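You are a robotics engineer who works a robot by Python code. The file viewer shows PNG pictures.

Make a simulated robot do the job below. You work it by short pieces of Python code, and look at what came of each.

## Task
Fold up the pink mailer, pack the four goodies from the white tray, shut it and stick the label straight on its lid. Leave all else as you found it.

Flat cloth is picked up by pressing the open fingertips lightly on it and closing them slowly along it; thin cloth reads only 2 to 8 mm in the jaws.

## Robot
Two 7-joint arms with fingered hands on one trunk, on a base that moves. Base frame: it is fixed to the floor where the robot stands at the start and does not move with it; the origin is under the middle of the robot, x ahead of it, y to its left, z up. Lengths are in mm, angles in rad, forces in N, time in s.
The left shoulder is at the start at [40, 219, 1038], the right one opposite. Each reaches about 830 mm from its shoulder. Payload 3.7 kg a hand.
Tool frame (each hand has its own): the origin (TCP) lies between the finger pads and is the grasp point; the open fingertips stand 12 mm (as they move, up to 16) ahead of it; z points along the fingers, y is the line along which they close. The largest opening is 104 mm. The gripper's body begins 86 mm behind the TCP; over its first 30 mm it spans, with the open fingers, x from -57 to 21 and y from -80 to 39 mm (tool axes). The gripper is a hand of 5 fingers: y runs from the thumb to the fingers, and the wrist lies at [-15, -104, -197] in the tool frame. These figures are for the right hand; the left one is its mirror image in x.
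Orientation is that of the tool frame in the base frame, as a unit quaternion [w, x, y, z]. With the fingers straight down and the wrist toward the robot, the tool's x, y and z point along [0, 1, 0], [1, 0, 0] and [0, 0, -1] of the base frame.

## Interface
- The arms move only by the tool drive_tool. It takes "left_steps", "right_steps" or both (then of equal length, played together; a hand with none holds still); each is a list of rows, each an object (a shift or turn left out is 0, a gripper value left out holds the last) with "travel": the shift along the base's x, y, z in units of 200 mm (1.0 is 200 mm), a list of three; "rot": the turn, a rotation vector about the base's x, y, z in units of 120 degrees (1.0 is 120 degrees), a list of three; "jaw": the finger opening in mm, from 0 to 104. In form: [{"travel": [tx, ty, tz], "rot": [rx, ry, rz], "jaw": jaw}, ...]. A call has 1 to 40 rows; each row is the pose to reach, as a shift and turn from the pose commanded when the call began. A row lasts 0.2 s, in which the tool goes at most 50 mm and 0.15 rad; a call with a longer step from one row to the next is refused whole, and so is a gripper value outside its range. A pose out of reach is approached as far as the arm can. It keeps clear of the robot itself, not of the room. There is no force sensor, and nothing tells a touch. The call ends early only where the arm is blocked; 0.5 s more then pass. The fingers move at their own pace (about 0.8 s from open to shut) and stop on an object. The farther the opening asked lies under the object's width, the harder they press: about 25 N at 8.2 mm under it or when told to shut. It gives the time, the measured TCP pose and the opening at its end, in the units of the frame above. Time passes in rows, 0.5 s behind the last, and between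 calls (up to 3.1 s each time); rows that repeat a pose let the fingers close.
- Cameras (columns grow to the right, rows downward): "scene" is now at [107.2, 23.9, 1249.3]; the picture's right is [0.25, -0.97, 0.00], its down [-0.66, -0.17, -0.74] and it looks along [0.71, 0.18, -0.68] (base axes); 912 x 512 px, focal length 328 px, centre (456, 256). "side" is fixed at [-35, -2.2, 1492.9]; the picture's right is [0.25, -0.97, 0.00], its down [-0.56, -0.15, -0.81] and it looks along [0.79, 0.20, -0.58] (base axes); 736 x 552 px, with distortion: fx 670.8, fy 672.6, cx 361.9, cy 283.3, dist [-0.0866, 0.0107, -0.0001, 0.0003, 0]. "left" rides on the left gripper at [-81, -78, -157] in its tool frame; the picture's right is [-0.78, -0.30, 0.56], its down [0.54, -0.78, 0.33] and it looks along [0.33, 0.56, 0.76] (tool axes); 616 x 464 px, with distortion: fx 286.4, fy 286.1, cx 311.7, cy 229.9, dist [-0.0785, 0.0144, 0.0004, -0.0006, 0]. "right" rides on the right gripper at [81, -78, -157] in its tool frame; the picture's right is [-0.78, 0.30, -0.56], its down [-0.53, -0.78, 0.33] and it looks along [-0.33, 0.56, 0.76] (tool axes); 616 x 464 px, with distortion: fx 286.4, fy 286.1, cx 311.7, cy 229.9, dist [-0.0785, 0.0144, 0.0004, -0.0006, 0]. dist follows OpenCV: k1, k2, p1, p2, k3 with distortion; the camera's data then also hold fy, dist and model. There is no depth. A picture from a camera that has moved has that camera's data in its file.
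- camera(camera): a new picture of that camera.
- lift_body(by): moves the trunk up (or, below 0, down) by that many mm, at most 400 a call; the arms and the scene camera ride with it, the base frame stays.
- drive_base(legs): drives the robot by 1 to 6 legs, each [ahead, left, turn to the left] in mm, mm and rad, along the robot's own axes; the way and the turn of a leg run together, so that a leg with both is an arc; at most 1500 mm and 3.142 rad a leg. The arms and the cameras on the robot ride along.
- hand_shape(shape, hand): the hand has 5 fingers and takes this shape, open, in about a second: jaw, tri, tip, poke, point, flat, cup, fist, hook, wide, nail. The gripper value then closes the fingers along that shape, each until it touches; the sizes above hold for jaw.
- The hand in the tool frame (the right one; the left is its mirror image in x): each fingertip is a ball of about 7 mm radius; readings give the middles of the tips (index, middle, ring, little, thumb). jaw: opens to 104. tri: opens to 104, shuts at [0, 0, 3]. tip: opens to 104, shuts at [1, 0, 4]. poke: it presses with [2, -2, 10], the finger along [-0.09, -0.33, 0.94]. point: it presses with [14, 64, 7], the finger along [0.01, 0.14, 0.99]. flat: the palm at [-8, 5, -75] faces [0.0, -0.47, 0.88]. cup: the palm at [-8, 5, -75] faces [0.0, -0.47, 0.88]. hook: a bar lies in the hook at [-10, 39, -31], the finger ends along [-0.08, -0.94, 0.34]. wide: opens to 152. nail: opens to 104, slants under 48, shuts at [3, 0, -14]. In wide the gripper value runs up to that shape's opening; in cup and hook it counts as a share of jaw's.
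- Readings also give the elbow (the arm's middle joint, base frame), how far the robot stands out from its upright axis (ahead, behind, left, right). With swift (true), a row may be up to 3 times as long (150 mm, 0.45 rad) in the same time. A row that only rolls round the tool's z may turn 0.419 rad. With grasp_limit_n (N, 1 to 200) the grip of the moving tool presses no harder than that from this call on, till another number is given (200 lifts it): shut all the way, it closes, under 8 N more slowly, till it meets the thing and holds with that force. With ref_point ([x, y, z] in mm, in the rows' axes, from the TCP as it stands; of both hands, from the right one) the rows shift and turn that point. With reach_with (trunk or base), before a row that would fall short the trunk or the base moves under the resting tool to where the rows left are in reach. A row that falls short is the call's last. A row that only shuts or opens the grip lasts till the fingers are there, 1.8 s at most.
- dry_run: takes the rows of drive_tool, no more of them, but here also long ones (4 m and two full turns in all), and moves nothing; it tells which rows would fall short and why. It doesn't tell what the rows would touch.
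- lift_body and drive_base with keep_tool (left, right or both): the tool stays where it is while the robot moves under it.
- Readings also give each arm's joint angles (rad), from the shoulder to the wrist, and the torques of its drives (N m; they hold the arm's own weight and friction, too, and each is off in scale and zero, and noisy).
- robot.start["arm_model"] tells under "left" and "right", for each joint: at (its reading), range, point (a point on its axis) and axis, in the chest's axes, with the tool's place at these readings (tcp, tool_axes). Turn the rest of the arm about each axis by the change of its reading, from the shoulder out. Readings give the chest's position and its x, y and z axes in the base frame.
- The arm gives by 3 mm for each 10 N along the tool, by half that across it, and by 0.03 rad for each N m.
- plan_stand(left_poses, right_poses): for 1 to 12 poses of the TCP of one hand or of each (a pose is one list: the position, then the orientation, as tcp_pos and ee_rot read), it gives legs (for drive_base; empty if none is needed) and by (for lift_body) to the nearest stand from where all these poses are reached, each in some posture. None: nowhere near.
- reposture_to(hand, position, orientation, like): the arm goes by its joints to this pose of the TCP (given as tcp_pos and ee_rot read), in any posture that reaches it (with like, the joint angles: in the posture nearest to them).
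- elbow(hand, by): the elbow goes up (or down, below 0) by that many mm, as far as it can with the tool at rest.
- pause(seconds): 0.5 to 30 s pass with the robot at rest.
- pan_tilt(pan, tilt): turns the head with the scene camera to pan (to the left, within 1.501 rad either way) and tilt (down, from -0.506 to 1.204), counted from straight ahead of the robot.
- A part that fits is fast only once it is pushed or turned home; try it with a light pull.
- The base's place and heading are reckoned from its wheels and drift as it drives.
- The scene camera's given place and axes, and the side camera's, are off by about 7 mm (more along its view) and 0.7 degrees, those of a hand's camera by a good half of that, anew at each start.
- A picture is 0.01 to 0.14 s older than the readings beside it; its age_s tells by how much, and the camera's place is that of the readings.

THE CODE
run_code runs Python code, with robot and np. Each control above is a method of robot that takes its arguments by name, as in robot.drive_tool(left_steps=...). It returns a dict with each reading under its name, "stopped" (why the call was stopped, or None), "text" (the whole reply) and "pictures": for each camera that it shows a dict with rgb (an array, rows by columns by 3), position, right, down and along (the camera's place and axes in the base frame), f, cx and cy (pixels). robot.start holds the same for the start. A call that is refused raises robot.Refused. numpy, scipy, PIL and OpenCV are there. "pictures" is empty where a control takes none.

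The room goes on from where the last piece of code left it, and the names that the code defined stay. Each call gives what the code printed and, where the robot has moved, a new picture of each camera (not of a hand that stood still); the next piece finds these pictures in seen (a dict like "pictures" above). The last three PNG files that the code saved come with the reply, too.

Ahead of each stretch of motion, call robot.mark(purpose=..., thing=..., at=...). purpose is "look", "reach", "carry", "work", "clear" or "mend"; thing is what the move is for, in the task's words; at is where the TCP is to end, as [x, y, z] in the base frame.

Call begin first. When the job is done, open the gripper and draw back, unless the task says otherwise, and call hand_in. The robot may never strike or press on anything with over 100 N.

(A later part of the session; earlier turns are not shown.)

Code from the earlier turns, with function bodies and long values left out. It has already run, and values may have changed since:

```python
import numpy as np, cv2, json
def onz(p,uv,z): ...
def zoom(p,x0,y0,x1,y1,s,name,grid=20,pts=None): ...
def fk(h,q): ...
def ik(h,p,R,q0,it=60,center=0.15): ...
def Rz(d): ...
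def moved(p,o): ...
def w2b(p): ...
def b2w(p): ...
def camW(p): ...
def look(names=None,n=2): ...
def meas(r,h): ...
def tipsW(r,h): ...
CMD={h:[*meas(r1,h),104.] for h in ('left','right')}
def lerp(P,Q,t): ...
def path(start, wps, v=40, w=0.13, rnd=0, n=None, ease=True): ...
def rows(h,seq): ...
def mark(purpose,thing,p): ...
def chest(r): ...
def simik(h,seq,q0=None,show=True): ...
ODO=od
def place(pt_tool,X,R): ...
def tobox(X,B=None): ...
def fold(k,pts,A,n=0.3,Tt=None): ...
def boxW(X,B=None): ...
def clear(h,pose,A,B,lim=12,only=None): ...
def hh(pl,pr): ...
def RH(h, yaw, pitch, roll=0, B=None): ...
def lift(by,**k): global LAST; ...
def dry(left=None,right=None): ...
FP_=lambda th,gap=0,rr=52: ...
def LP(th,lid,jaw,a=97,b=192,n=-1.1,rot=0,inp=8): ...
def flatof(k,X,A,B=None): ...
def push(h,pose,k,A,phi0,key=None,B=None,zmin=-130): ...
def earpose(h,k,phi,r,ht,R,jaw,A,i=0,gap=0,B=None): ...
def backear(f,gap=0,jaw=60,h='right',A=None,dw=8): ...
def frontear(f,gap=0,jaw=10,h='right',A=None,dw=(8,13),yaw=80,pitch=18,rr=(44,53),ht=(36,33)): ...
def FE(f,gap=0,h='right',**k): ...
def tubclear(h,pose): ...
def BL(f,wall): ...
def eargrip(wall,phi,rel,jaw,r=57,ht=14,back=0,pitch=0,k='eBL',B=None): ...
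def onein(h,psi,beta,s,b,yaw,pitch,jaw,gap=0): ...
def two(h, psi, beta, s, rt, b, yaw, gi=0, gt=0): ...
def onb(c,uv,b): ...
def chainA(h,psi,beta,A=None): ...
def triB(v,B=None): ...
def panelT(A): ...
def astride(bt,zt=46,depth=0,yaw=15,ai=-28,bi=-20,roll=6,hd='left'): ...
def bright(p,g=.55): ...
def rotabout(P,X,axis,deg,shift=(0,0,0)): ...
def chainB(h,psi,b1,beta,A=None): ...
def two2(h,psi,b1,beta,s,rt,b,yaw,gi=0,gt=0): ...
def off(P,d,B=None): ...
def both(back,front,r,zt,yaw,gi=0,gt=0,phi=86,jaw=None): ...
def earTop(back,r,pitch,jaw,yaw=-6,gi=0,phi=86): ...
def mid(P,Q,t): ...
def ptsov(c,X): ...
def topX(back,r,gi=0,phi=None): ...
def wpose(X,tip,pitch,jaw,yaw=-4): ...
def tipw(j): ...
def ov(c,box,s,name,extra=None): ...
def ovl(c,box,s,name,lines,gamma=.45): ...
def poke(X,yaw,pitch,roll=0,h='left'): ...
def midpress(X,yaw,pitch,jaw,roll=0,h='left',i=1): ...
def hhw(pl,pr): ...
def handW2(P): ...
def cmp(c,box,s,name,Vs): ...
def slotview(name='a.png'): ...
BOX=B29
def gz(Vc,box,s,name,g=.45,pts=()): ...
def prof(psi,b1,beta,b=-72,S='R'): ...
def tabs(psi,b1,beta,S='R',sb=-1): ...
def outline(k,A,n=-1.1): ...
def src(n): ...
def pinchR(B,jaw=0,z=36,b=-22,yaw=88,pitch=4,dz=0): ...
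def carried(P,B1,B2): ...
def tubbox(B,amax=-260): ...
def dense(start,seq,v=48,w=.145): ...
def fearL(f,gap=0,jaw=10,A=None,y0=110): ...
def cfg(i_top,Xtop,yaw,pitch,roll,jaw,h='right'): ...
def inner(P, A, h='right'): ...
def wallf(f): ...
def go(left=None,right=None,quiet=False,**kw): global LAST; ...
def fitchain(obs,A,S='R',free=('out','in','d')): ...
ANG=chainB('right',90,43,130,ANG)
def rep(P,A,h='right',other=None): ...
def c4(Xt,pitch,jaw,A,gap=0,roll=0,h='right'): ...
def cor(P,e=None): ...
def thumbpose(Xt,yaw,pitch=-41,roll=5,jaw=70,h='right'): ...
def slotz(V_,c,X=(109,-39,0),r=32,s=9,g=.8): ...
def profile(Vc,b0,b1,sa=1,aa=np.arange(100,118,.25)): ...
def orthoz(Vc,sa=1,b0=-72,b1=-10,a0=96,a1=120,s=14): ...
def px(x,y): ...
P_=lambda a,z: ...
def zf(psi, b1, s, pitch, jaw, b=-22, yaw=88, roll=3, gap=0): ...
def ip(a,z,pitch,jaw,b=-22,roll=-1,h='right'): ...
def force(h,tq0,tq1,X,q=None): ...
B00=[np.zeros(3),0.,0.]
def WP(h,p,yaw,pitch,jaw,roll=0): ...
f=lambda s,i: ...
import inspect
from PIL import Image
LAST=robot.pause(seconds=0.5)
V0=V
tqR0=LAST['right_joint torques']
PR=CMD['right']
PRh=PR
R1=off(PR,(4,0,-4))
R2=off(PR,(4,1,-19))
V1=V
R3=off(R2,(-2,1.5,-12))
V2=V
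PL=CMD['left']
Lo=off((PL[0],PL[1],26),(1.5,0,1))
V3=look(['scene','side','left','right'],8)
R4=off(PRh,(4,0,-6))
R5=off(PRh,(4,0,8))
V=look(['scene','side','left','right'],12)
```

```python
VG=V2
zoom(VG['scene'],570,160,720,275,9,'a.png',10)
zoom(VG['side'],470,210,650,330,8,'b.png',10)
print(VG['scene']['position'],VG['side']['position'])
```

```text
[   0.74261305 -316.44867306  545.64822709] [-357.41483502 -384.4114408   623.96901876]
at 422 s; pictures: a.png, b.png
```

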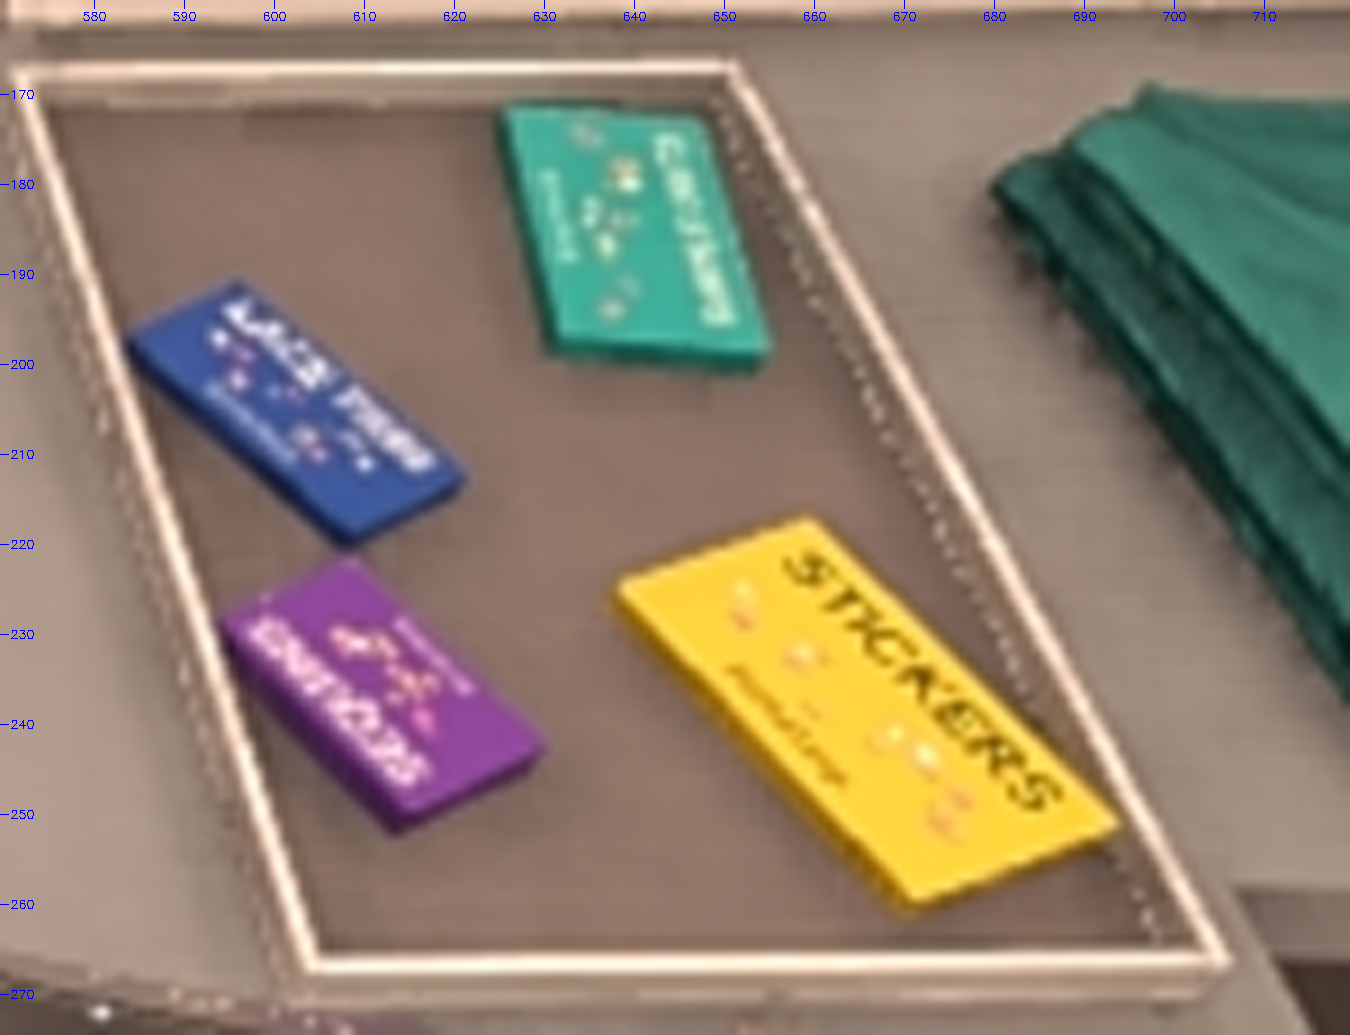

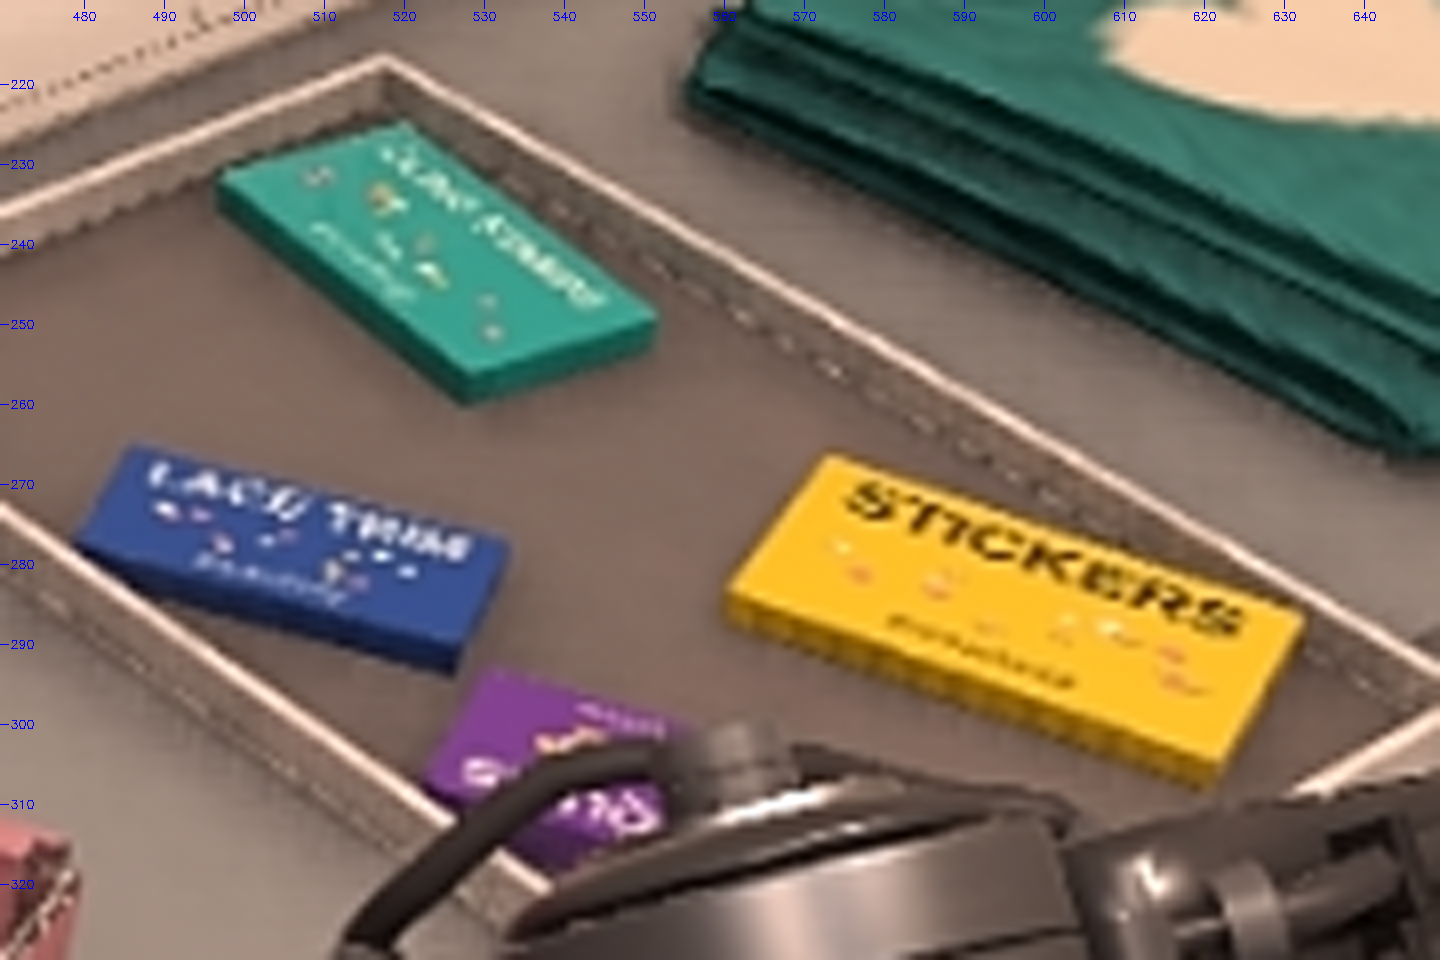

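```python
def zp(x0,y0,s,pts): return [(x0+x/s-.5,y0+y/s-.5) for x,y in pts]
sc=dict(teal=[(505,103),(705,118),(773,350),(557,342)],blue=[(238,280),(468,478),(352,533),(128,335)],purple=[(348,553),(546,747),(407,818),(222,617)],yellow=[(808,517),(1122,825),(918,902),(615,585)],tray=[(15,70),(735,66),(1225,962),(311,965)])
sd=dict(teal=[(217,176),(405,121),(658,316),(466,376)],blue=[(131,443),(512,541),(458,645),(78,538)],purple=[(488,662),None,None,(424,765)],yellow=[(826,452),(1305,620),(1221,764),(727,588)],tray=[None,(385,60),None,None])
Vs=V; V=VG
for k in sc:
    for p,q in zip(sc[k],sd[k]):
        if q: print(k,triB([('scene',zp(570,160,9,[p])[0]),('side',zp(470,210,8,[q])[0])],B00))
V=Vs
```

```text
teal (array([408.5, 324.2,  14.1]), array([0.1, 0.1]))
teal (array([460.4, 318. ,  14.3]), array([0. , 0.1]))
teal (array([448.9, 230.5,  13.2]), array([0.1, 0.1]))
teal (array([395.5, 234.4,  13.7]), array([0.5, 0.6]))
blue (array([319.4, 255. ,  14.5]), array([0.1, 0.1]))
blue (array([358.3, 185.4,  15.1]), array([0.3, 0.4]))
blue (array([326.4, 168.7,  13. ]), array([0.1, 0.1]))
blue (array([286.3, 234.5,  15.3]), array([0.3, 0.3]))
purple (array([319.1, 155.1,  20.5]), array([0. , 0.1]))
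purple (array([285.6, 137.8,  19.4]), array([0.6, 0.8]))
yellow (array([436.3, 172.4,  15. ]), array([0.2, 0.2]))
yellow (array([475.7,  81.5,  12. ]), array([0.1, 0.2]))
yellow (array([421.6,  59.7,  12.9]), array([0. , 0.1]))
yellow (array([383.6, 151.2,  14.3]), array([0.2, 0.2]))
tray (array([475.9, 339.9,  14.4]), array([0.1, 0.1]))
at 422 s; pictures: none, as the robot has not moved
```

```python
VV=look(['scene','side'],24)
zoom(VV['scene'],735,95,825,165,12,'a.png',10)
zoom(VV['side'],560,105,645,180,12,'b.png',10)
Image.fromarray(gz(VV['side'],(370,35,590,250),6,None,g=1.2)).save('c.png')
print(LAST['text'])
```

```text
t: 422.4
left_tcp_pos: [498.9, 179.0, 891.0]
left_ee_rot: [0.013, 0.816, 0.577, 0.013]
left_finger_gap: 26.8
left_shape: wide
left_fingertips: [[-6.1, 18.7, 4.2], [11.4, 20.5, 3.8], [26.6, 20.4, -0.1], [43.5, 22.1, -12.3], [-0.1, -20.1, 2.5]]
left_joint angles: [1.787, 0.511, -2.32, 1.592, -0.852, 0.305, 2.47]
left_joint torques: [14.21, -0.79, 5.55, -2.48, 0.14, -0.69, 0.01]
left_elbow: [155.6, 230.6, 1254.5]
right_tcp_pos: [465.0, 85.0, 951.2]
right_ee_rot: [0.007, 0.081, 0.989, 0.123]
right_finger_gap: 50.2
right_shape: jaw
right_fingertips: [[6.1, 31.9, 4.5], [-10.4, 32.8, 5.5], [-27.6, 33.6, 0.0], [-41.7, 34.7, -12.4], [-0.4, -33.9, 2.8]]
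right_joint angles: [0.93, 0.454, -1.258, 2.185, 0.36, -1.351, 0.955]
right_joint torques: [14.46, -1.15, 3.34, 2.58, -0.96, 0.8, -0.02]
right_elbow: [651.0, -272.6, 1037.7]
right joints allow a turn about the tool's z of: [0.873, -4.014]
trunk travel left (down, up): [-445.0, 26.0]
robot x, y, heading: [212.8, -250.3, 0.84]
stands out: [578.0, 310.0, 441.0, 408.0]
chest position: [213.6, -246.9, 1207.7]
chest axes: [[0.6696, 0.7427, -0.0026], [-0.7427, 0.6696, -0.0004], [0.0014, 0.0022, 1.0]]
head pan, tilt: [0.002, 0.948]
at 422 s; pictures: a.png, b.png, c.png
```

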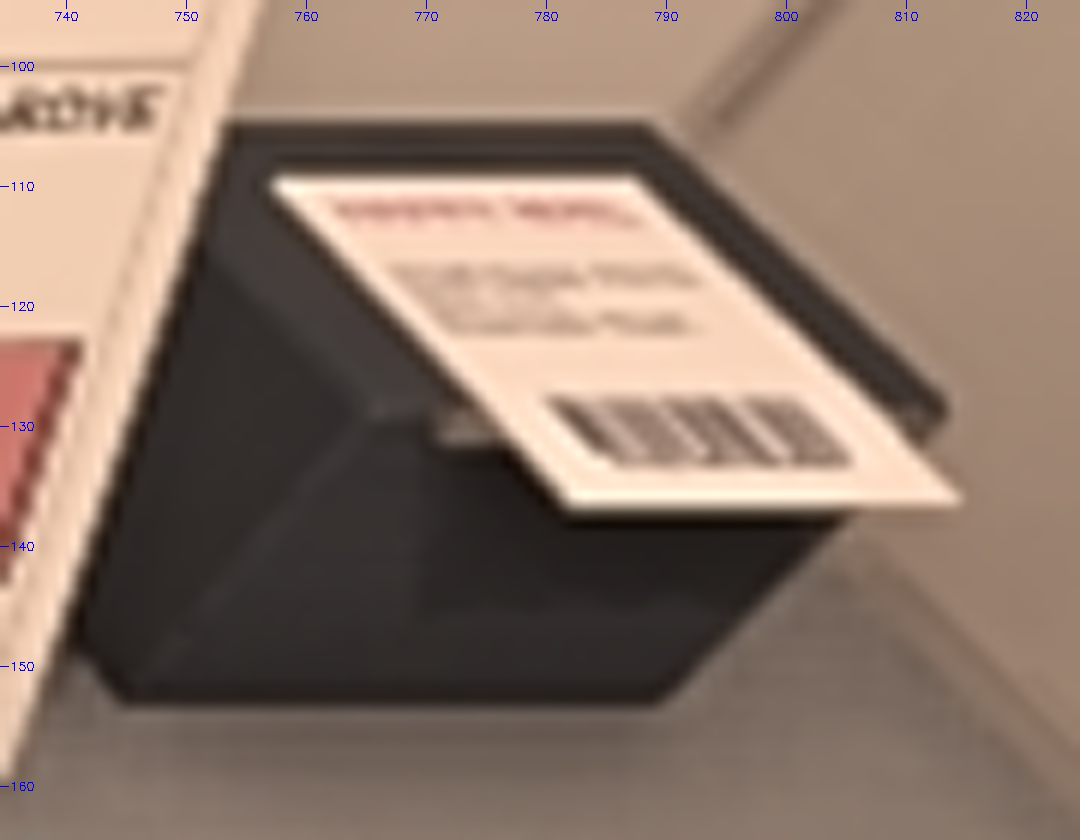

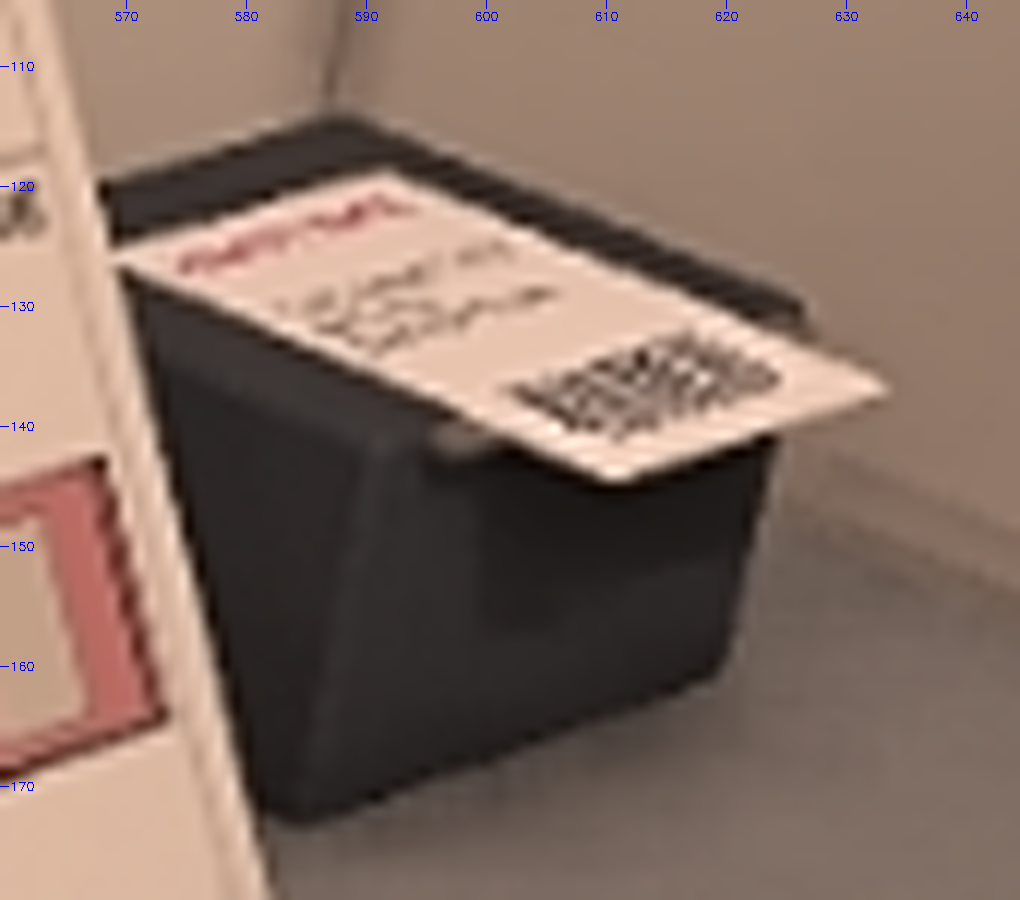

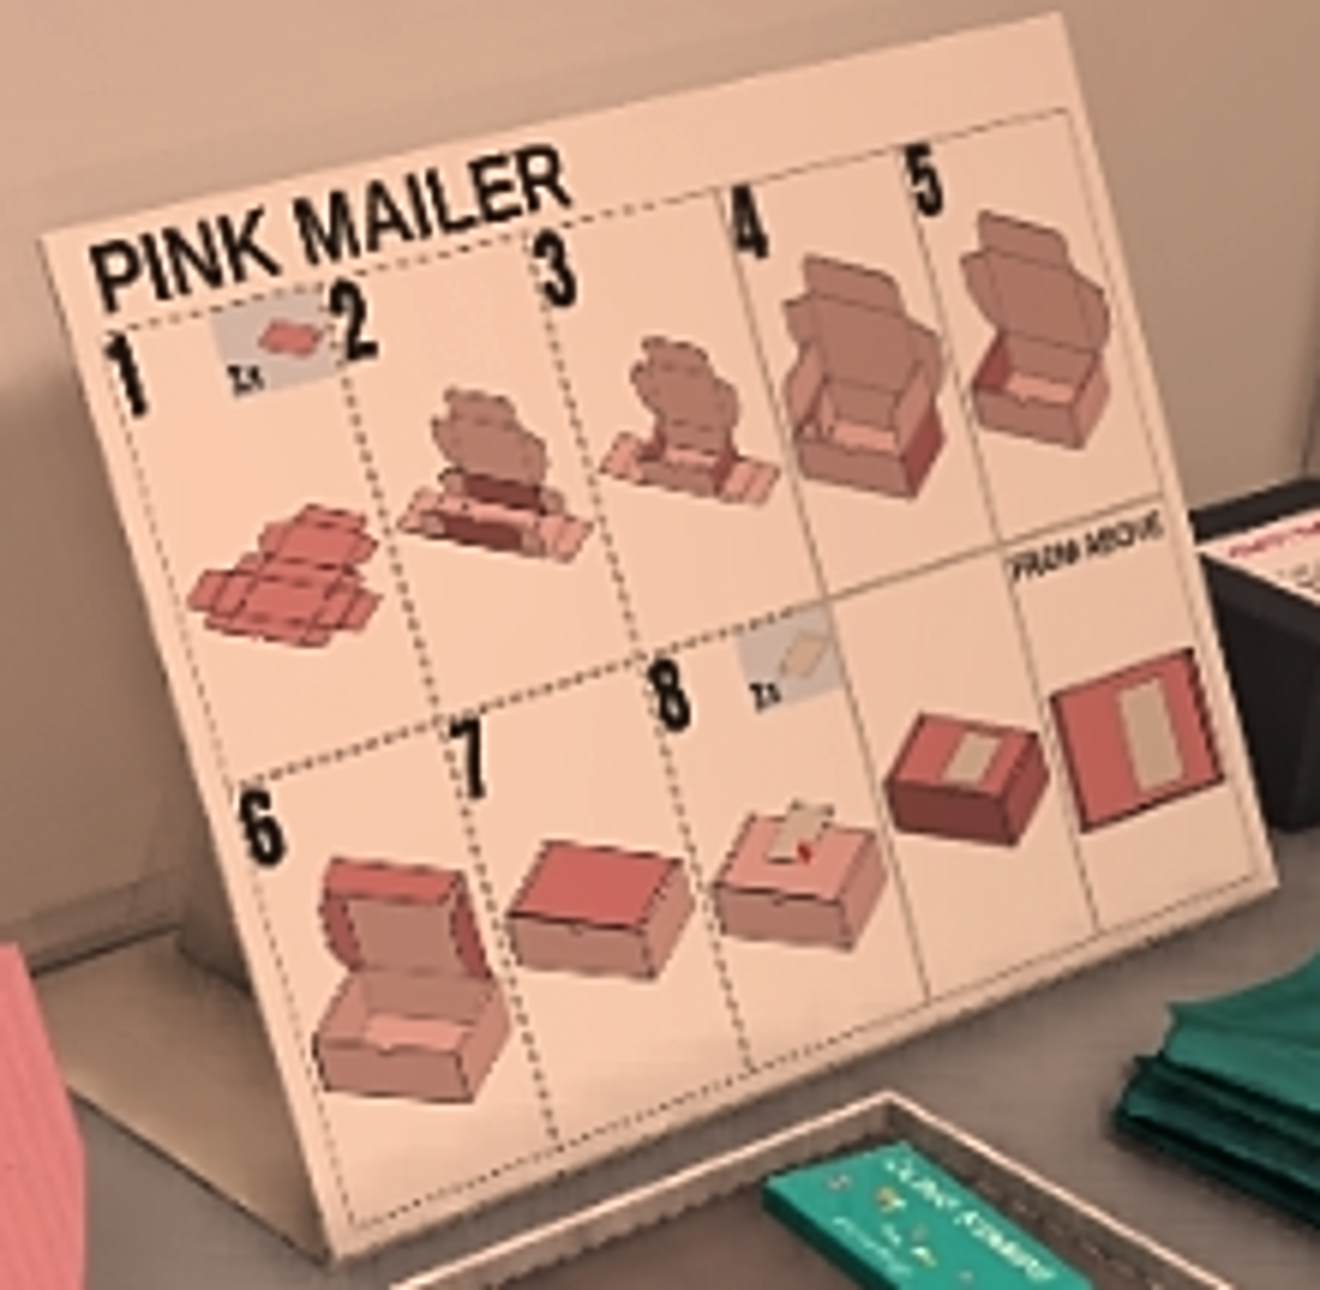

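```python
Vs=V; V=VV
sc=[(268,177),(635,177),(965,503),(570,508),(370,405),(652,122),(950,405),(125,705),(660,705)]
sd=[(105,257),(385,170),(893,388),(610,483),(378,432),(345,112),(805,300),(298,828),(725,675)]
for nm,p,q in zip('lBL lBR lFR lFL dFL dBR dFR bFL bFR'.split(),sc,sd): print(nm,triB([('scene',zp(735,95,12,[p])[0]),('side',zp(560,105,12,[q])[0])],B00))
cs=zp(370,35,6,[(40,232),(1062,12),(1280,885),(338,1265)])
for p,q in zip([(589.5,19),(780.5,18.5),(736,160),(572,162)],cs): print('card',triB([('scene',p),('side',q)],B00))
V=Vs
import cv2
H=cv2.getPerspectiveTransform(np.float32(cs),np.float32([(0,0),(2100,0),(2100,1500),(0,1500)]))
im=cv2.warpPerspective(VV['side']['rgb'],H,(2100,1500),flags=cv2.INTER_CUBIC)
Image.fromarray(im[800:1400,850:2100]).save('a.png')
```

```text
lBL (array([756. , 482. ,  80.9]), array([0.1, 0.1]))
lBR (array([837.9, 486.6,  78.3]), array([0. , 0.1]))
lFR (array([837.3, 372.7,  77.5]), array([0., 0.]))
lFL (array([762.4, 373.9,  76.1]), array([0.3, 0.2]))
dFL (array([736.2, 403.1,  80.1]), array([0.5, 0.4]))
dBR (array([859.7, 513.7,  75.6]), array([0.1, 0.1]))
dFR (array([852.1, 403.4,  79.2]), array([0.2, 0.1]))
bFL (array([7.474e+02, 4.115e+02, 6.000e-01]), array([0. , 0.1]))
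bFR (array([851.8, 402.1,   7.8]), array([0. , 0.1]))
card (array([280.6, 519.4, 265.5]), array([0.1, 0.1]))
card (array([693.3, 523.3, 265.8]), array([0.9, 0.7]))
card (array([709.9, 383.5,   2.1]), array([0.3, 0.3]))
card (array([288.4, 373.1,   1.8]), array([0.2, 0.3]))
at 422 s; pictures: a.png
```

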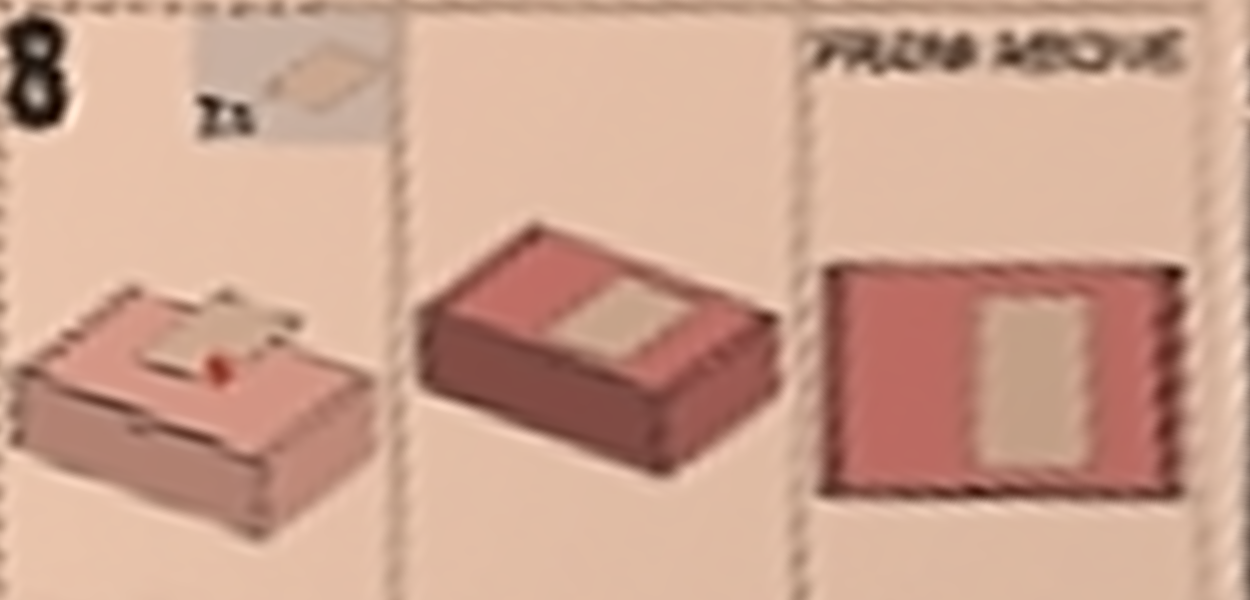

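```python
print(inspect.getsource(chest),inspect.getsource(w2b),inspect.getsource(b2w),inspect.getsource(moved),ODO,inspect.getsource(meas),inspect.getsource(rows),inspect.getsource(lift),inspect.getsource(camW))
cp,cR=chest(LAST); print(cp,cR, b2w([212.8,-250.3,863]))
def rect(C):
    C=np.array(C,float)[:,:2]; c=C.mean(0); e1=(C[1]-C[0]+C[2]-C[3])/2; e2=(C[3]-C[0]+C[2]-C[1])/2
    L,Wd=(e1,e2) if np.linalg.norm(e1)>np.linalg.norm(e2) else (e2,e1)
    y1=(np.degrees(np.arctan2(L[1],L[0]))-90+90)%180-90; y2=(np.degrees(np.arctan2(Wd[1],Wd[0]))+90)%180-90
    return c.round(1),round(np.linalg.norm(L),1),round(np.linalg.norm(Wd),1),round(y1,1),round(y2,1)
scg=dict(teal=[(505,103),(705,118),(773,350),(557,342)],blue=[(238,280),(468,478),(352,533),(128,335)],purple=[(348,553),(546,747),(407,818),(222,617)],yellow=[(808,517),(1122,825),(918,902),(615,585)],tray=[(15,70),(735,66),(1225,962),(311,965)])
for k,z in dict(teal=14,blue=14.5,purple=20,yellow=13.5,tray=14.4).items():
    C=np.array([onz(VG['scene'],uv,z).ravel() for uv in zp(570,160,9,scg[k])]); print(k,rect(C),C[:,:2].round(1).tolist())
```

```text
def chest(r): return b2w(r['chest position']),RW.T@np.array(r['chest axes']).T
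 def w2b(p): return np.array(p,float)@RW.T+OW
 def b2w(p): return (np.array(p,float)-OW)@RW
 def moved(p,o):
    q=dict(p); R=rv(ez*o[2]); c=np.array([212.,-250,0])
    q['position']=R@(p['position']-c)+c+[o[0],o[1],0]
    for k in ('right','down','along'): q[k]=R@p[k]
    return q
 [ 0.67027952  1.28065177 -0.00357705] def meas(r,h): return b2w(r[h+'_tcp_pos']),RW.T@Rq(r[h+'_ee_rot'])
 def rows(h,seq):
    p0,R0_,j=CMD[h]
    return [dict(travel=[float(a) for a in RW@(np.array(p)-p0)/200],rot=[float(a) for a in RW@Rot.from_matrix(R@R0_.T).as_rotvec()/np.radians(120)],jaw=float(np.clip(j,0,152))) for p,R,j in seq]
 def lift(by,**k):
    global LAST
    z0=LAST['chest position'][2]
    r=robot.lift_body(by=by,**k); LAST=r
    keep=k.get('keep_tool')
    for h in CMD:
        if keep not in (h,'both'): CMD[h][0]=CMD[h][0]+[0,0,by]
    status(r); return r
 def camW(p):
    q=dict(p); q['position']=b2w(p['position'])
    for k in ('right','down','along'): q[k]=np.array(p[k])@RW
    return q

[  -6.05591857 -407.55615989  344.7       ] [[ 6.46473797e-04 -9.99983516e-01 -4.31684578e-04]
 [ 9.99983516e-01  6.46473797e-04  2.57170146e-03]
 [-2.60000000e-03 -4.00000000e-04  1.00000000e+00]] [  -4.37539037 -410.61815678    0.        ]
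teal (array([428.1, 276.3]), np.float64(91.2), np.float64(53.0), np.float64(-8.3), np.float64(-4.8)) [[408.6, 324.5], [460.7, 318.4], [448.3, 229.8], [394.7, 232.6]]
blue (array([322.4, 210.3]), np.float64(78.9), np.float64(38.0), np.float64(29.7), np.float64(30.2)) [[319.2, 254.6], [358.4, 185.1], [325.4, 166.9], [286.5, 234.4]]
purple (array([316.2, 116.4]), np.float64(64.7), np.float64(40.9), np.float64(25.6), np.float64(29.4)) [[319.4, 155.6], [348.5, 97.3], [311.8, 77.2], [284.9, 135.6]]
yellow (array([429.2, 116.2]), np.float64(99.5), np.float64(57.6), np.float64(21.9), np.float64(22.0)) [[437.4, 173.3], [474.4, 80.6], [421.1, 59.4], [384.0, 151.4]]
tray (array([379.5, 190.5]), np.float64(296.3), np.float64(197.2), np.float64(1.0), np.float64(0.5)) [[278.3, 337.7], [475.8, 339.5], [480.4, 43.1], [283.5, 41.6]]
at 422 s; pictures: none, as the robot has not moved
```

```python
GD=dict(teal=dict(c=np.array([428.2,276.5]),L=90,W=53,yaw=-7.5,top=14),blue=dict(c=np.array([322.5,210.5]),L=78.5,W=38,yaw=30,top=14.5),purple=dict(c=np.array([316.2,116.4]),L=65,W=40,yaw=27,top=20),yellow=dict(c=np.array([429.2,116.2]),L=99.3,W=57.6,yaw=22.3,top=13.5))
def simik2(h,seq,cp,cR,q0,show=True,it=25):
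    q=np.array(q0); out=[]
    for p,R,j in seq:
        q,e1,e2,m,pts=ik(h,cR.T@(p-cp),cR.T@R,q,it=it,center=.05); out.append((e1,e2,m,q,pts@cR.T+cp))
    if show:
        i=int(np.argmin([o[2] for o in out])); print(h,'max err %.1f %.3f'%(max(o[0] for o in out),max(o[1] for o in out)),'min margin %.2f at row %d'%(out[i][2],i),out[i][3].round(2),'end',q.round(2),'elbow',out[-1][4][3].round(0))
    return out
S0=[np.array([-4.4,-410.6,0]),0.]; S1=[np.array([205.,-380,0]),22.8]
cp1,cR1,_=carried((cp,cR,0),S0,S1)
PL=CMD['left']; PR=CMD['right']
Rrdy=WP('right',(385,122,125),22.3,0,104); Rpre=carried(Rrdy,S1,S0); print(Rpre[0])
sR=path(PR,[(*off(PR,(22,-2,22)),30),(np.array([200.,45,125]),lerp(PR,Rpre,.6)[1],80,48),(*Rpre,48)],rnd=2)
Lrest=WP('left',(-215,55,150),30,22,60)
sL=[PL]+path(PL,[(*off(PL,(0,0,40)),20),(*off((PL[0],PL[1],30),(-3,-4,88)),35),(*Lrest,35)],rnd=1)
n=max(len(sL),len(sR)); sL+=[sL[-1]]*(n-len(sL)); sR+=[sR[-1]]*(n-len(sR))
print(n,[round(hh(a,b)) for a,b in zip(sL,sR)]); print([clear('left',p,ANG,BOX,6) for p in sL]); print([clear('right',p,ANG,BOX,12) for p in sR])
dry(left=sL,right=sR); oL=simik('left',sL); oR=simik('right',sR)
qR=oR[-1][3]
def gpose(k,th,jaw,z=14,d=(0,0)):
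    g=GD[k]; R=RH('right',g['yaw']+th,0,0,B=B00); return (np.r_[g['c'],z]+R@np.array([d[0],d[1],0]),R,jaw)
def bpose(a,b,z,th,jaw): return (boxW((a,b,z)).ravel(),RH('right',th,0,0),jaw)
up=lambda P,z:(np.r_[P[0][:2],z],P[1],P[2])
tour=[]
for k,th,Pb in (('yellow',0,bpose(-48,0,12,0,99)),('teal',90,bpose(38,0,12,90,53)),('blue',0,bpose(-48,0,23,0,78)),('purple',0,bpose(38,0,23,0,65))):
    G=gpose(k,th,80); seq=path(tour[-1] if tour else Rrdy,[up(G,70),G,up(G,60),up(Pb,110),Pb,up(Pb,110)]); tour+=seq
    o=simik2('right',seq,cp1,cR1,qR); qR=o[-1][3]
for dz in (0,-100):
    for yaw in (-10,-25):
        o=simik2('right',path(Rrdy,[WP('right',(800,386,78),yaw,55,10)]),cp1+[0,0,dz],cR1,oR[-1][3])
```

```text
[356.06819168 -17.57750346 125.        ]
11 [23, 41, 72, 106, 164, 237, 303, 353, 402, 432, 437]
[{'outL': (4.8, (0, -19, 3))}, {'outL': (4.8, (0, -19, 3))}, {'outL': (4.8, (0, -19, 3))}, {}, {}, {}, {}, {}, {}, {}, {}]
[{}, {}, {}, {}, {}, {}, {}, {}, {}, {}, {}]
11 rows: left hand would fall short: row 8, 9, 10, 11 (row 8: joint 3, 7 at its end (1 is at the shoulder); short by 24.0 mm and 0.14 rad; another posture of the arm reaches the last pose; with reach_with the robot looks for a place from which the rows are in reach)
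left max err 98.3 0.207 min margin 0.02 at row 6 [ 2.29  0.65 -2.55  1.99 -0.65  0.01  2.55] end [ 1.95  1.31 -2.19  2.25  0.64 -0.46  1.  ]
right max err 0.0 0.000 min margin 0.22 at row 7 [ 0.94  1.41 -1.    2.3   0.96 -1.11  0.89] end [ 0.89  1.64 -1.    2.28  1.06 -0.98  0.83]
right max err 0.0 0.000 min margin 0.23 at row 7 [ 0.83  1.33 -1.05  2.28  0.76 -1.16  1.05] end [ 1.36  0.26 -1.42  1.6   0.74 -1.5   1.31] elbow [328.  49. 281.]
right max err 0.0 0.000 min margin 0.55 at row 0 [ 1.36  0.33 -1.43  1.66  0.76 -1.46  1.27] end [ 1.25  0.46 -1.11  1.25  1.69 -1.35 -0.9 ] elbow [398.  50. 259.]
right max err 0.0 0.000 min margin 0.46 at row 22 [ 1.29  0.26 -1.33  1.62  0.68 -1.55  1.25] end [ 1.35  0.25 -1.4   1.6   0.73 -1.51  1.3 ] elbow [328.  48. 278.]
right max err 0.0 0.000 min margin 0.25 at row 8 [ 1.15  1.39 -1.42  2.26  0.8  -1.    1.01] end [ 1.35  0.51 -1.41  1.76  0.78 -1.44  1.24] elbow [409.  55. 284.]
right max err 30.9 0.832 min margin 0.02 at row 10 [ 1.38  1.54 -2.11  1.14 -1.29 -0.51  2.98] end [ 0.86  1.13 -1.74  0.27 -1.59 -0.67  2.98] elbow [603. -44. 242.]
right max err 0.0 0.000 min margin 0.02 at row 13 [ 0.75  1.19 -1.33  0.58 -1.07 -0.57  2.98] end [ 0.75  1.19 -1.33  0.58 -1.07 -0.57  2.98] elbow [618. -57. 248.]
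right max err 124.0 0.186 min margin 0.02 at row 11 [ 2.74  1.86 -2.55  1.13 -0.2   0.04  1.48] end [ 2.95  1.93 -2.55  0.79  0.04  0.22  1.06] elbow [ 669. -143.  144.]
right max err 0.0 0.000 min margin 0.28 at row 0 [ 1.04  1.66 -0.79  2.24  1.33 -1.21  0.69] end [ 1.12  1.44 -1.6   0.93 -0.75 -0.52  2.62] elbow [657. -85. 218.]
at 422 s; pictures: scene, side
```

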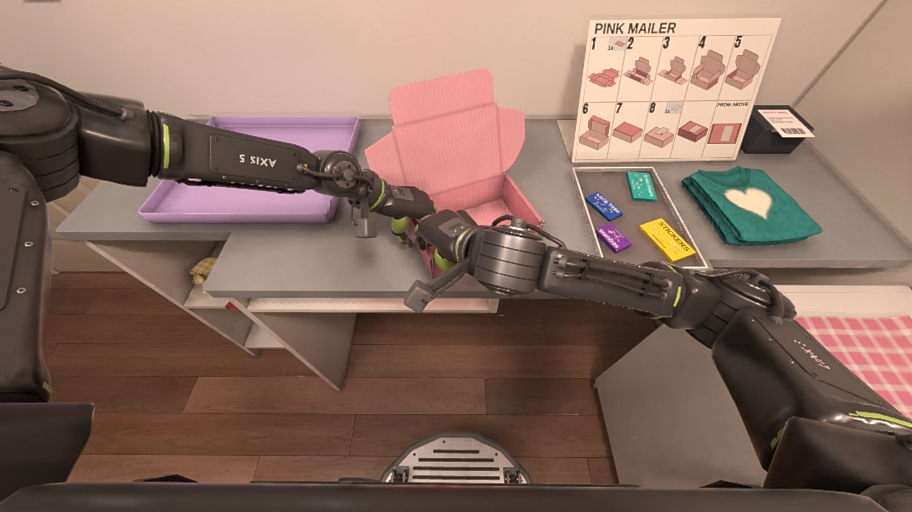

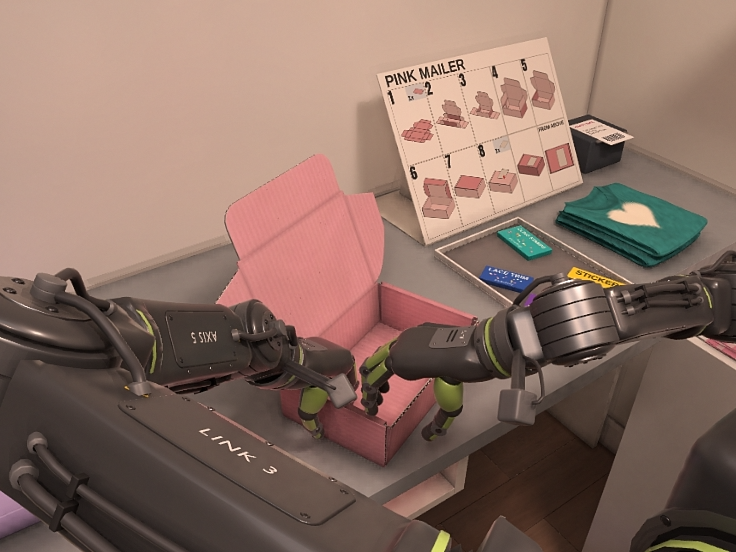

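```python
def HS(h,tau,ph,B=None):
    # handshake posture: tau = toe-in, ph = tilt of the hand's x axis like a lid open by ph
    s=1 if h=='right' else -1; f=np.radians(ph); g=np.radians(90-tau)
    el=np.array([0,-np.cos(f),np.sin(f)]); en=np.array([0,-np.sin(f),-np.cos(f)]); ew=s*np.cos(g)*np.array([1.,0,0])+np.sin(g)*en
    z=-ew; x=s*el; return Rz((B or BOX)[1])@np.c_[x,np.cross(z,x),z]
def lidA(phi,gam=None,gt=None,A=None):
    A=dict(A or ANG); A['lid']=180-A['back']-phi
    if gam is not None: A['dustR']=A['dustL']=gam
    if gt is not None: A['tuck']=gt
    return A
def flappose(h,phi,gam,tau,ph,jaw,w=42,l=108):
    S='R' if h=='right' else 'L'; s=1 if h=='right' else -1; A=lidA(phi,gam); R=HS(h,tau,ph)
    X=boxW(fold('dust'+S,(s*(104.5+w),140.5+l),A,n=-1.1))[0]
    return (place((0,0,3.5),X,R),R,jaw)
stg=[(112,0,72,112),(108,30,55,110),(102,60,38,106),(92,97,24,100),(72,97,24,94),(52,97,24,88)]
FL=[flappose('left',*s,2) for s in stg]; FR=[flappose('right',*s,2) for s in stg]
for s,a,b in zip(stg,FL,FR): print(s,tobox(b[0]).round(0),round(hh(a,b)),clear('right',b,lidA(s[0],s[1],52),BOX,15))
qn=[1.0,.8,-1.1,2.0,.8,-1.2,.8]
for h,F in (('left',FL),('right',FR)):
    o=simik2(h,path(carried(Lrest,S0,S1) if h=='left' else bpose(38,0,110,0,60),F),cp1,cR1,qn); print(np.round([x[3] for x in o[::3]],2))
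```

```text
(112, 0, 72, 112) [151. 120. 167.] 276 {'dustR': (-4.2, (-43, 9, -12))}
(108, 30, 55, 110) [145.  92. 176.] 261 {'dustR': (-2.1, (-27, 7, 0))}
(102, 60, 38, 106) [129.  64. 180.] 220 {'dustR': (-2.0, (0, -7, 3))}
(92, 97, 24, 100) [102.  38. 176.] 77 {'dustR': (-3.2, (0, -7, 3))}
(72, 97, 24, 94) [102.   3. 156.] 77 {'dustR': (-3.1, (0, -7, 3))}
(52, 97, 24, 88) [102. -23. 126.] 77 {'eFR': (7.9, (-43, 12, -16)), 'dustR': (-3.1, (0, -7, 3)), 'outR': (6.3, (-43, 12, -16)), 'spR': (6.5, (-43, 12, -16)), 'inR': (7.5, (-43, 9, -12))}
left max err 0.0 0.000 min margin 0.26 at row 23 [ 0.   -0.01 -0.58  1.89 -1.32 -0.84  2.74] end [ 0.   -0.01 -0.58  1.89 -1.32 -0.84  2.74] elbow [  -8. -405.   28.]
[[ 0.85  1.29 -0.96  2.21  0.9  -0.66  0.62]
 [ 0.86  1.15 -0.92  2.02  1.06 -0.63  0.77]
 [ 0.85  1.01 -0.89  1.84  1.17 -0.59  0.93]
 [ 0.83  0.86 -0.84  1.67  1.24 -0.56  1.13]
 [ 0.81  0.71 -0.78  1.51  1.25 -0.53  1.36]
 [ 0.67  0.57 -0.61  1.67  0.61 -0.68  1.95]
 [ 0.44  0.22 -0.45  1.93 -0.17 -1.06  2.12]
 [ 0.2  -0.04 -0.55  1.93 -0.93 -1.03  2.36]]
right max err 0.0 0.000 min margin 0.35 at row 21 [-0.12 -0.05 -0.29  1.99 -1.17 -0.56  2.57] end [-0.12 -0.05 -0.29  1.99 -1.17 -0.56  2.57] elbow [ 376. -283.   29.]
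[[ 1.16  0.49 -1.14  1.76  0.68 -1.52  1.12]
 [ 1.08  0.64 -1.01  1.72  0.85 -1.24  1.21]
 [ 0.96  0.73 -0.86  1.62  1.03 -0.98  1.25]
 [ 0.84  0.74 -0.72  1.49  1.26 -0.75  1.23]
 [ 0.73  0.7  -0.59  1.42  1.38 -0.58  1.29]
 [ 0.48  0.55 -0.39  1.87  0.3  -0.86  2.05]
 [ 0.27  0.11 -0.36  2.01 -0.52 -1.04  2.13]
 [-0.12 -0.05 -0.29  1.99 -1.17 -0.56  2.57]]
at 422 s; pictures: none, as the robot has not moved
```

```python
Lup=(boxW((-135,-22,118)).ravel(),RH('left',80,6,0),30)
sL1=[PL]+path(PL,[(*off(PL,(0,0,45)),20),(*off((PL[0],PL[1],30),(-2,-4,72)),30),(*Lup,30)],rnd=1)
dry(left=sL1); o=simik('left',sL1); qa=o[-1][3]
print([clear('left',p,ANG,BOX,6) for p in sL1])
for Lr in (WP('left',(-215,55,150),30,22,60),WP('left',(-230,60,150),45,30,60),WP('left',(-250,60,150),60,35,60)):
    qb,e1,e2,m,pts=ik('left',cR.T@(Lr[0]-cp),cR.T@Lr[1],[.9,1.2,-.96,2.2,.9,-.66,.62],center=.05); print(qb.round(2),e1,m)
    out=[]
    for t in np.linspace(0,1,9):
        pp,RR,pts,axs=fk('left',qa+(qb-qa)*t); P=(cR@pp+cp,cR@RR,30); out.append((P[0].round(0).tolist(),clear('left',P,ANG,BOX,15),tubclear('left',P)))
    print(out)
    dry(left=sL1+path(Lup,[Lr],v=35))
```

```text
7 rows: every row is in reach
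left max err 34.3 0.070 min margin 0.02 at row 6 [ 2.22  0.51 -2.55  1.95 -0.63  0.05  2.6 ] end [ 2.22  0.51 -2.55  1.95 -0.63  0.05  2.6 ]
[{'outL': (4.8, (0, -19, 3))}, {'outL': (4.8, (0, -19, 3))}, {'outL': (4.8, (0, -19, 3))}, {}, {}, {}, {}]
[ 0.85  1.31 -0.97  2.25  0.87 -0.66  0.6 ] 3.591668881012985e-09 0.26727433125076283
[([-63.0, 62.0, 140.0], {}, 219), ([-14.0, 49.0, 153.0], {}, 261), ([7.0, 49.0, 173.0], {}, 261), ([2.0, 61.0, 191.0], {}, 260), ([-25.0, 76.0, 198.0], {}, 255), ([-67.0, 87.0, 194.0], {}, 227), ([-116.0, 88.0, 182.0], {}, 182), ([-168.0, 77.0, 165.0], {}, 146), ([-215.0, 55.0, 150.0], {}, 126)]
13 rows: left hand would fall short: row 8, 9, 10, 11, 12, 13 (row 8: joint 3, 7 at its end (1 is at the shoulder); short by 6.0 mm and 0.035 rad; another posture of the arm reaches the last pose; with reach_with the robot looks for a place from which the rows are in reach)
[ 0.87  1.4  -1.06  2.06  1.81 -0.32 -0.46] 5.330029511248735e-08 0.4515833839423409
[([-63.0, 62.0, 140.0], {}, 219), ([-25.0, 53.0, 148.0], {}, 249), ([-13.0, 58.0, 160.0], {}, 246), ([-24.0, 70.0, 169.0], {}, 237), ([-54.0, 83.0, 169.0], {}, 220), ([-96.0, 89.0, 163.0], {}, 189), ([-143.0, 87.0, 154.0], {}, 150), ([-189.0, 76.0, 148.0], {}, 125), ([-230.0, 60.0, 150.0], {}, 123)]
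13 rows: every row is in reach
[ 0.46  1.26 -0.54  1.81  2.36 -0.72 -1.19] 1.6310987014956296e-05 0.5011390477925466
[([-63.0, 62.0, 140.0], {}, 219), ([-6.0, 69.0, 156.0], {}, 256), ([6.0, 93.0, 171.0], {}, 244), ([-19.0, 119.0, 169.0], {}, 228), ([-66.0, 132.0, 149.0], {}, 191), ([-119.0, 126.0, 126.0], {'dustL': (3.7, (43, 25, -12))}, 144), ([-169.0, 105.0, 112.0], {'dustL': (13.5, (28, 35, -13))}, 99), ([-213.0, 80.0, 119.0], {}, 89), ([-250.0, 60.0, 150.0], {}, 122)]
13 rows: every row is in reach
at 422 s; pictures: scene, side
```

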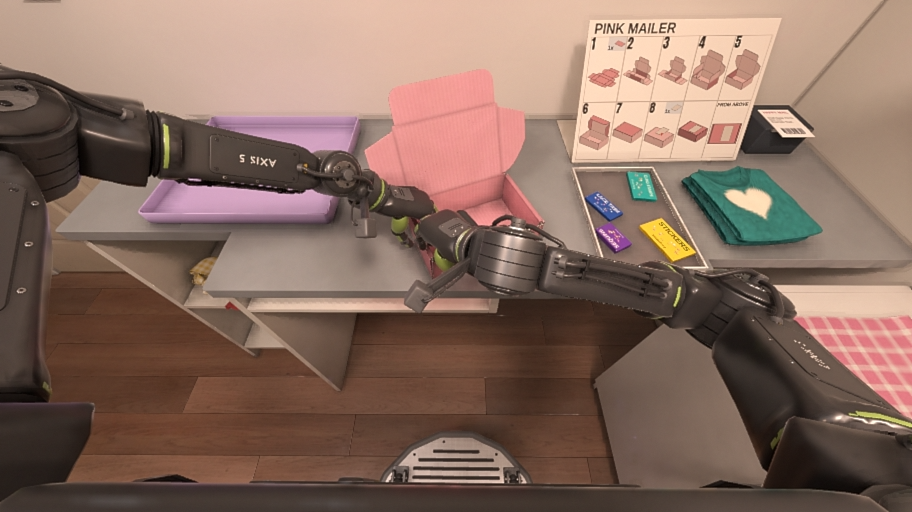

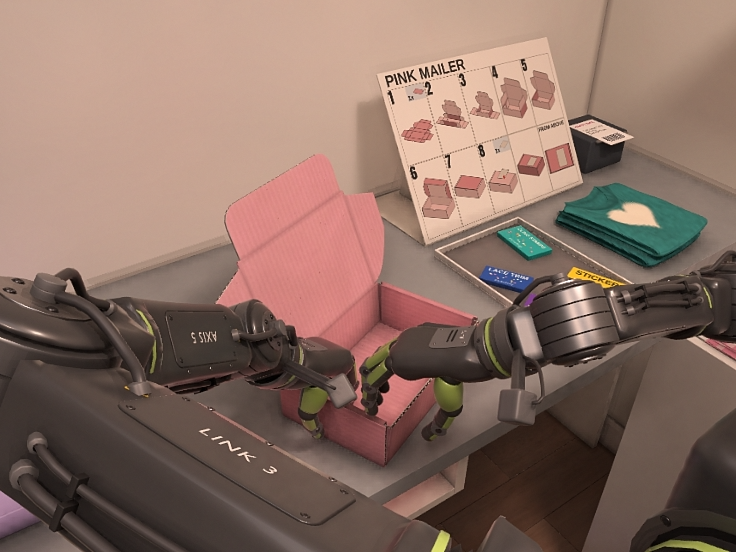

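```python
n=len(sR); sLa=sL1+[sL1[-1]]*(n-len(sL1))
print([round(hh(a,b)) for a,b in zip(sLa,sR)])
mark('clear','pink mailer: hands off the locked walls',sR[-1][0])
go(left=sLa,right=sR)
V=look(['scene','side','left','right'],8)
qa=np.array(LAST['left_joint angles']); cp,cR=chest(LAST)
qb,e1,e2,m,pts=ik('left',cR.T@(Lrest[0]-cp),cR.T@Lrest[1],[.9,1.2,-.96,2.2,.9,-.66,.62],center=.05); print(qb.round(2))
for t in np.linspace(0,1,9):
    pp,RR,pts,axs=fk('left',qa+(qb-qa)*t); P=(cR@pp+cp,cR@RR,30); print(P[0].round(0).tolist(),clear('left',P,ANG,BOX,25),tubclear('left',P))
zoom(V['scene'],360,150,560,300,6,'a.png',20)
```

```text
[23, 41, 72, 107, 154, 210, 262, 299, 337, 355, 355]
left p [-89.3  65.3 115.8] err [-0.2  3.8 -2.2] rot err [-0.2  0.   0.3] gap 29.9 q [ 2.19  0.53 -2.57  1.92 -0.94  0.09  2.88]
   tips [[-6.0, 21.1, 3.8], [11.1, 21.8, 4.0], [27.9, 21.9, 0.0], [43.3, 23.5, -12.0], [0.5, -22.2, 3.2]] tq [12.73, -1.89, 4.58, -3.23, -0.03, -0.95, 0.01]
right p [358.3 -18.9 126.8] err [ 2.2 -1.4  1.8] rot err [0.2 0.2 0.2] gap 99.1 q [ 0.83  1.65 -0.94  2.28  1.08 -0.96  0.82]
   tips [[5.6, 59.1, 3.8], [-12.1, 59.2, 3.8], [-28.1, 59.9, -0.4], [-43.6, 58.0, -19.1], [0.1, -59.5, 1.5]] tq [6.35, 8.5, 3.42, 0.31, -0.76, 0.78, 0.08]
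t 425.6 stopped None chest [214.5, -249.2, 1206.6]
[ 0.85  1.32 -0.97  2.24  0.88 -0.65  0.59]
[-87.0, 64.0, 115.0] {} 189
[-29.0, 48.0, 130.0] {} 239
[-2.0, 48.0, 156.0] {} 246
[-3.0, 62.0, 179.0] {} 248
[-29.0, 79.0, 191.0] {} 244
[-71.0, 92.0, 190.0] {} 219
[-121.0, 93.0, 179.0] {} 177
[-171.0, 80.0, 164.0] {} 142
[-215.0, 55.0, 150.0] {} 126
at 426 s; pictures: scene, right, left, side, a.png
```

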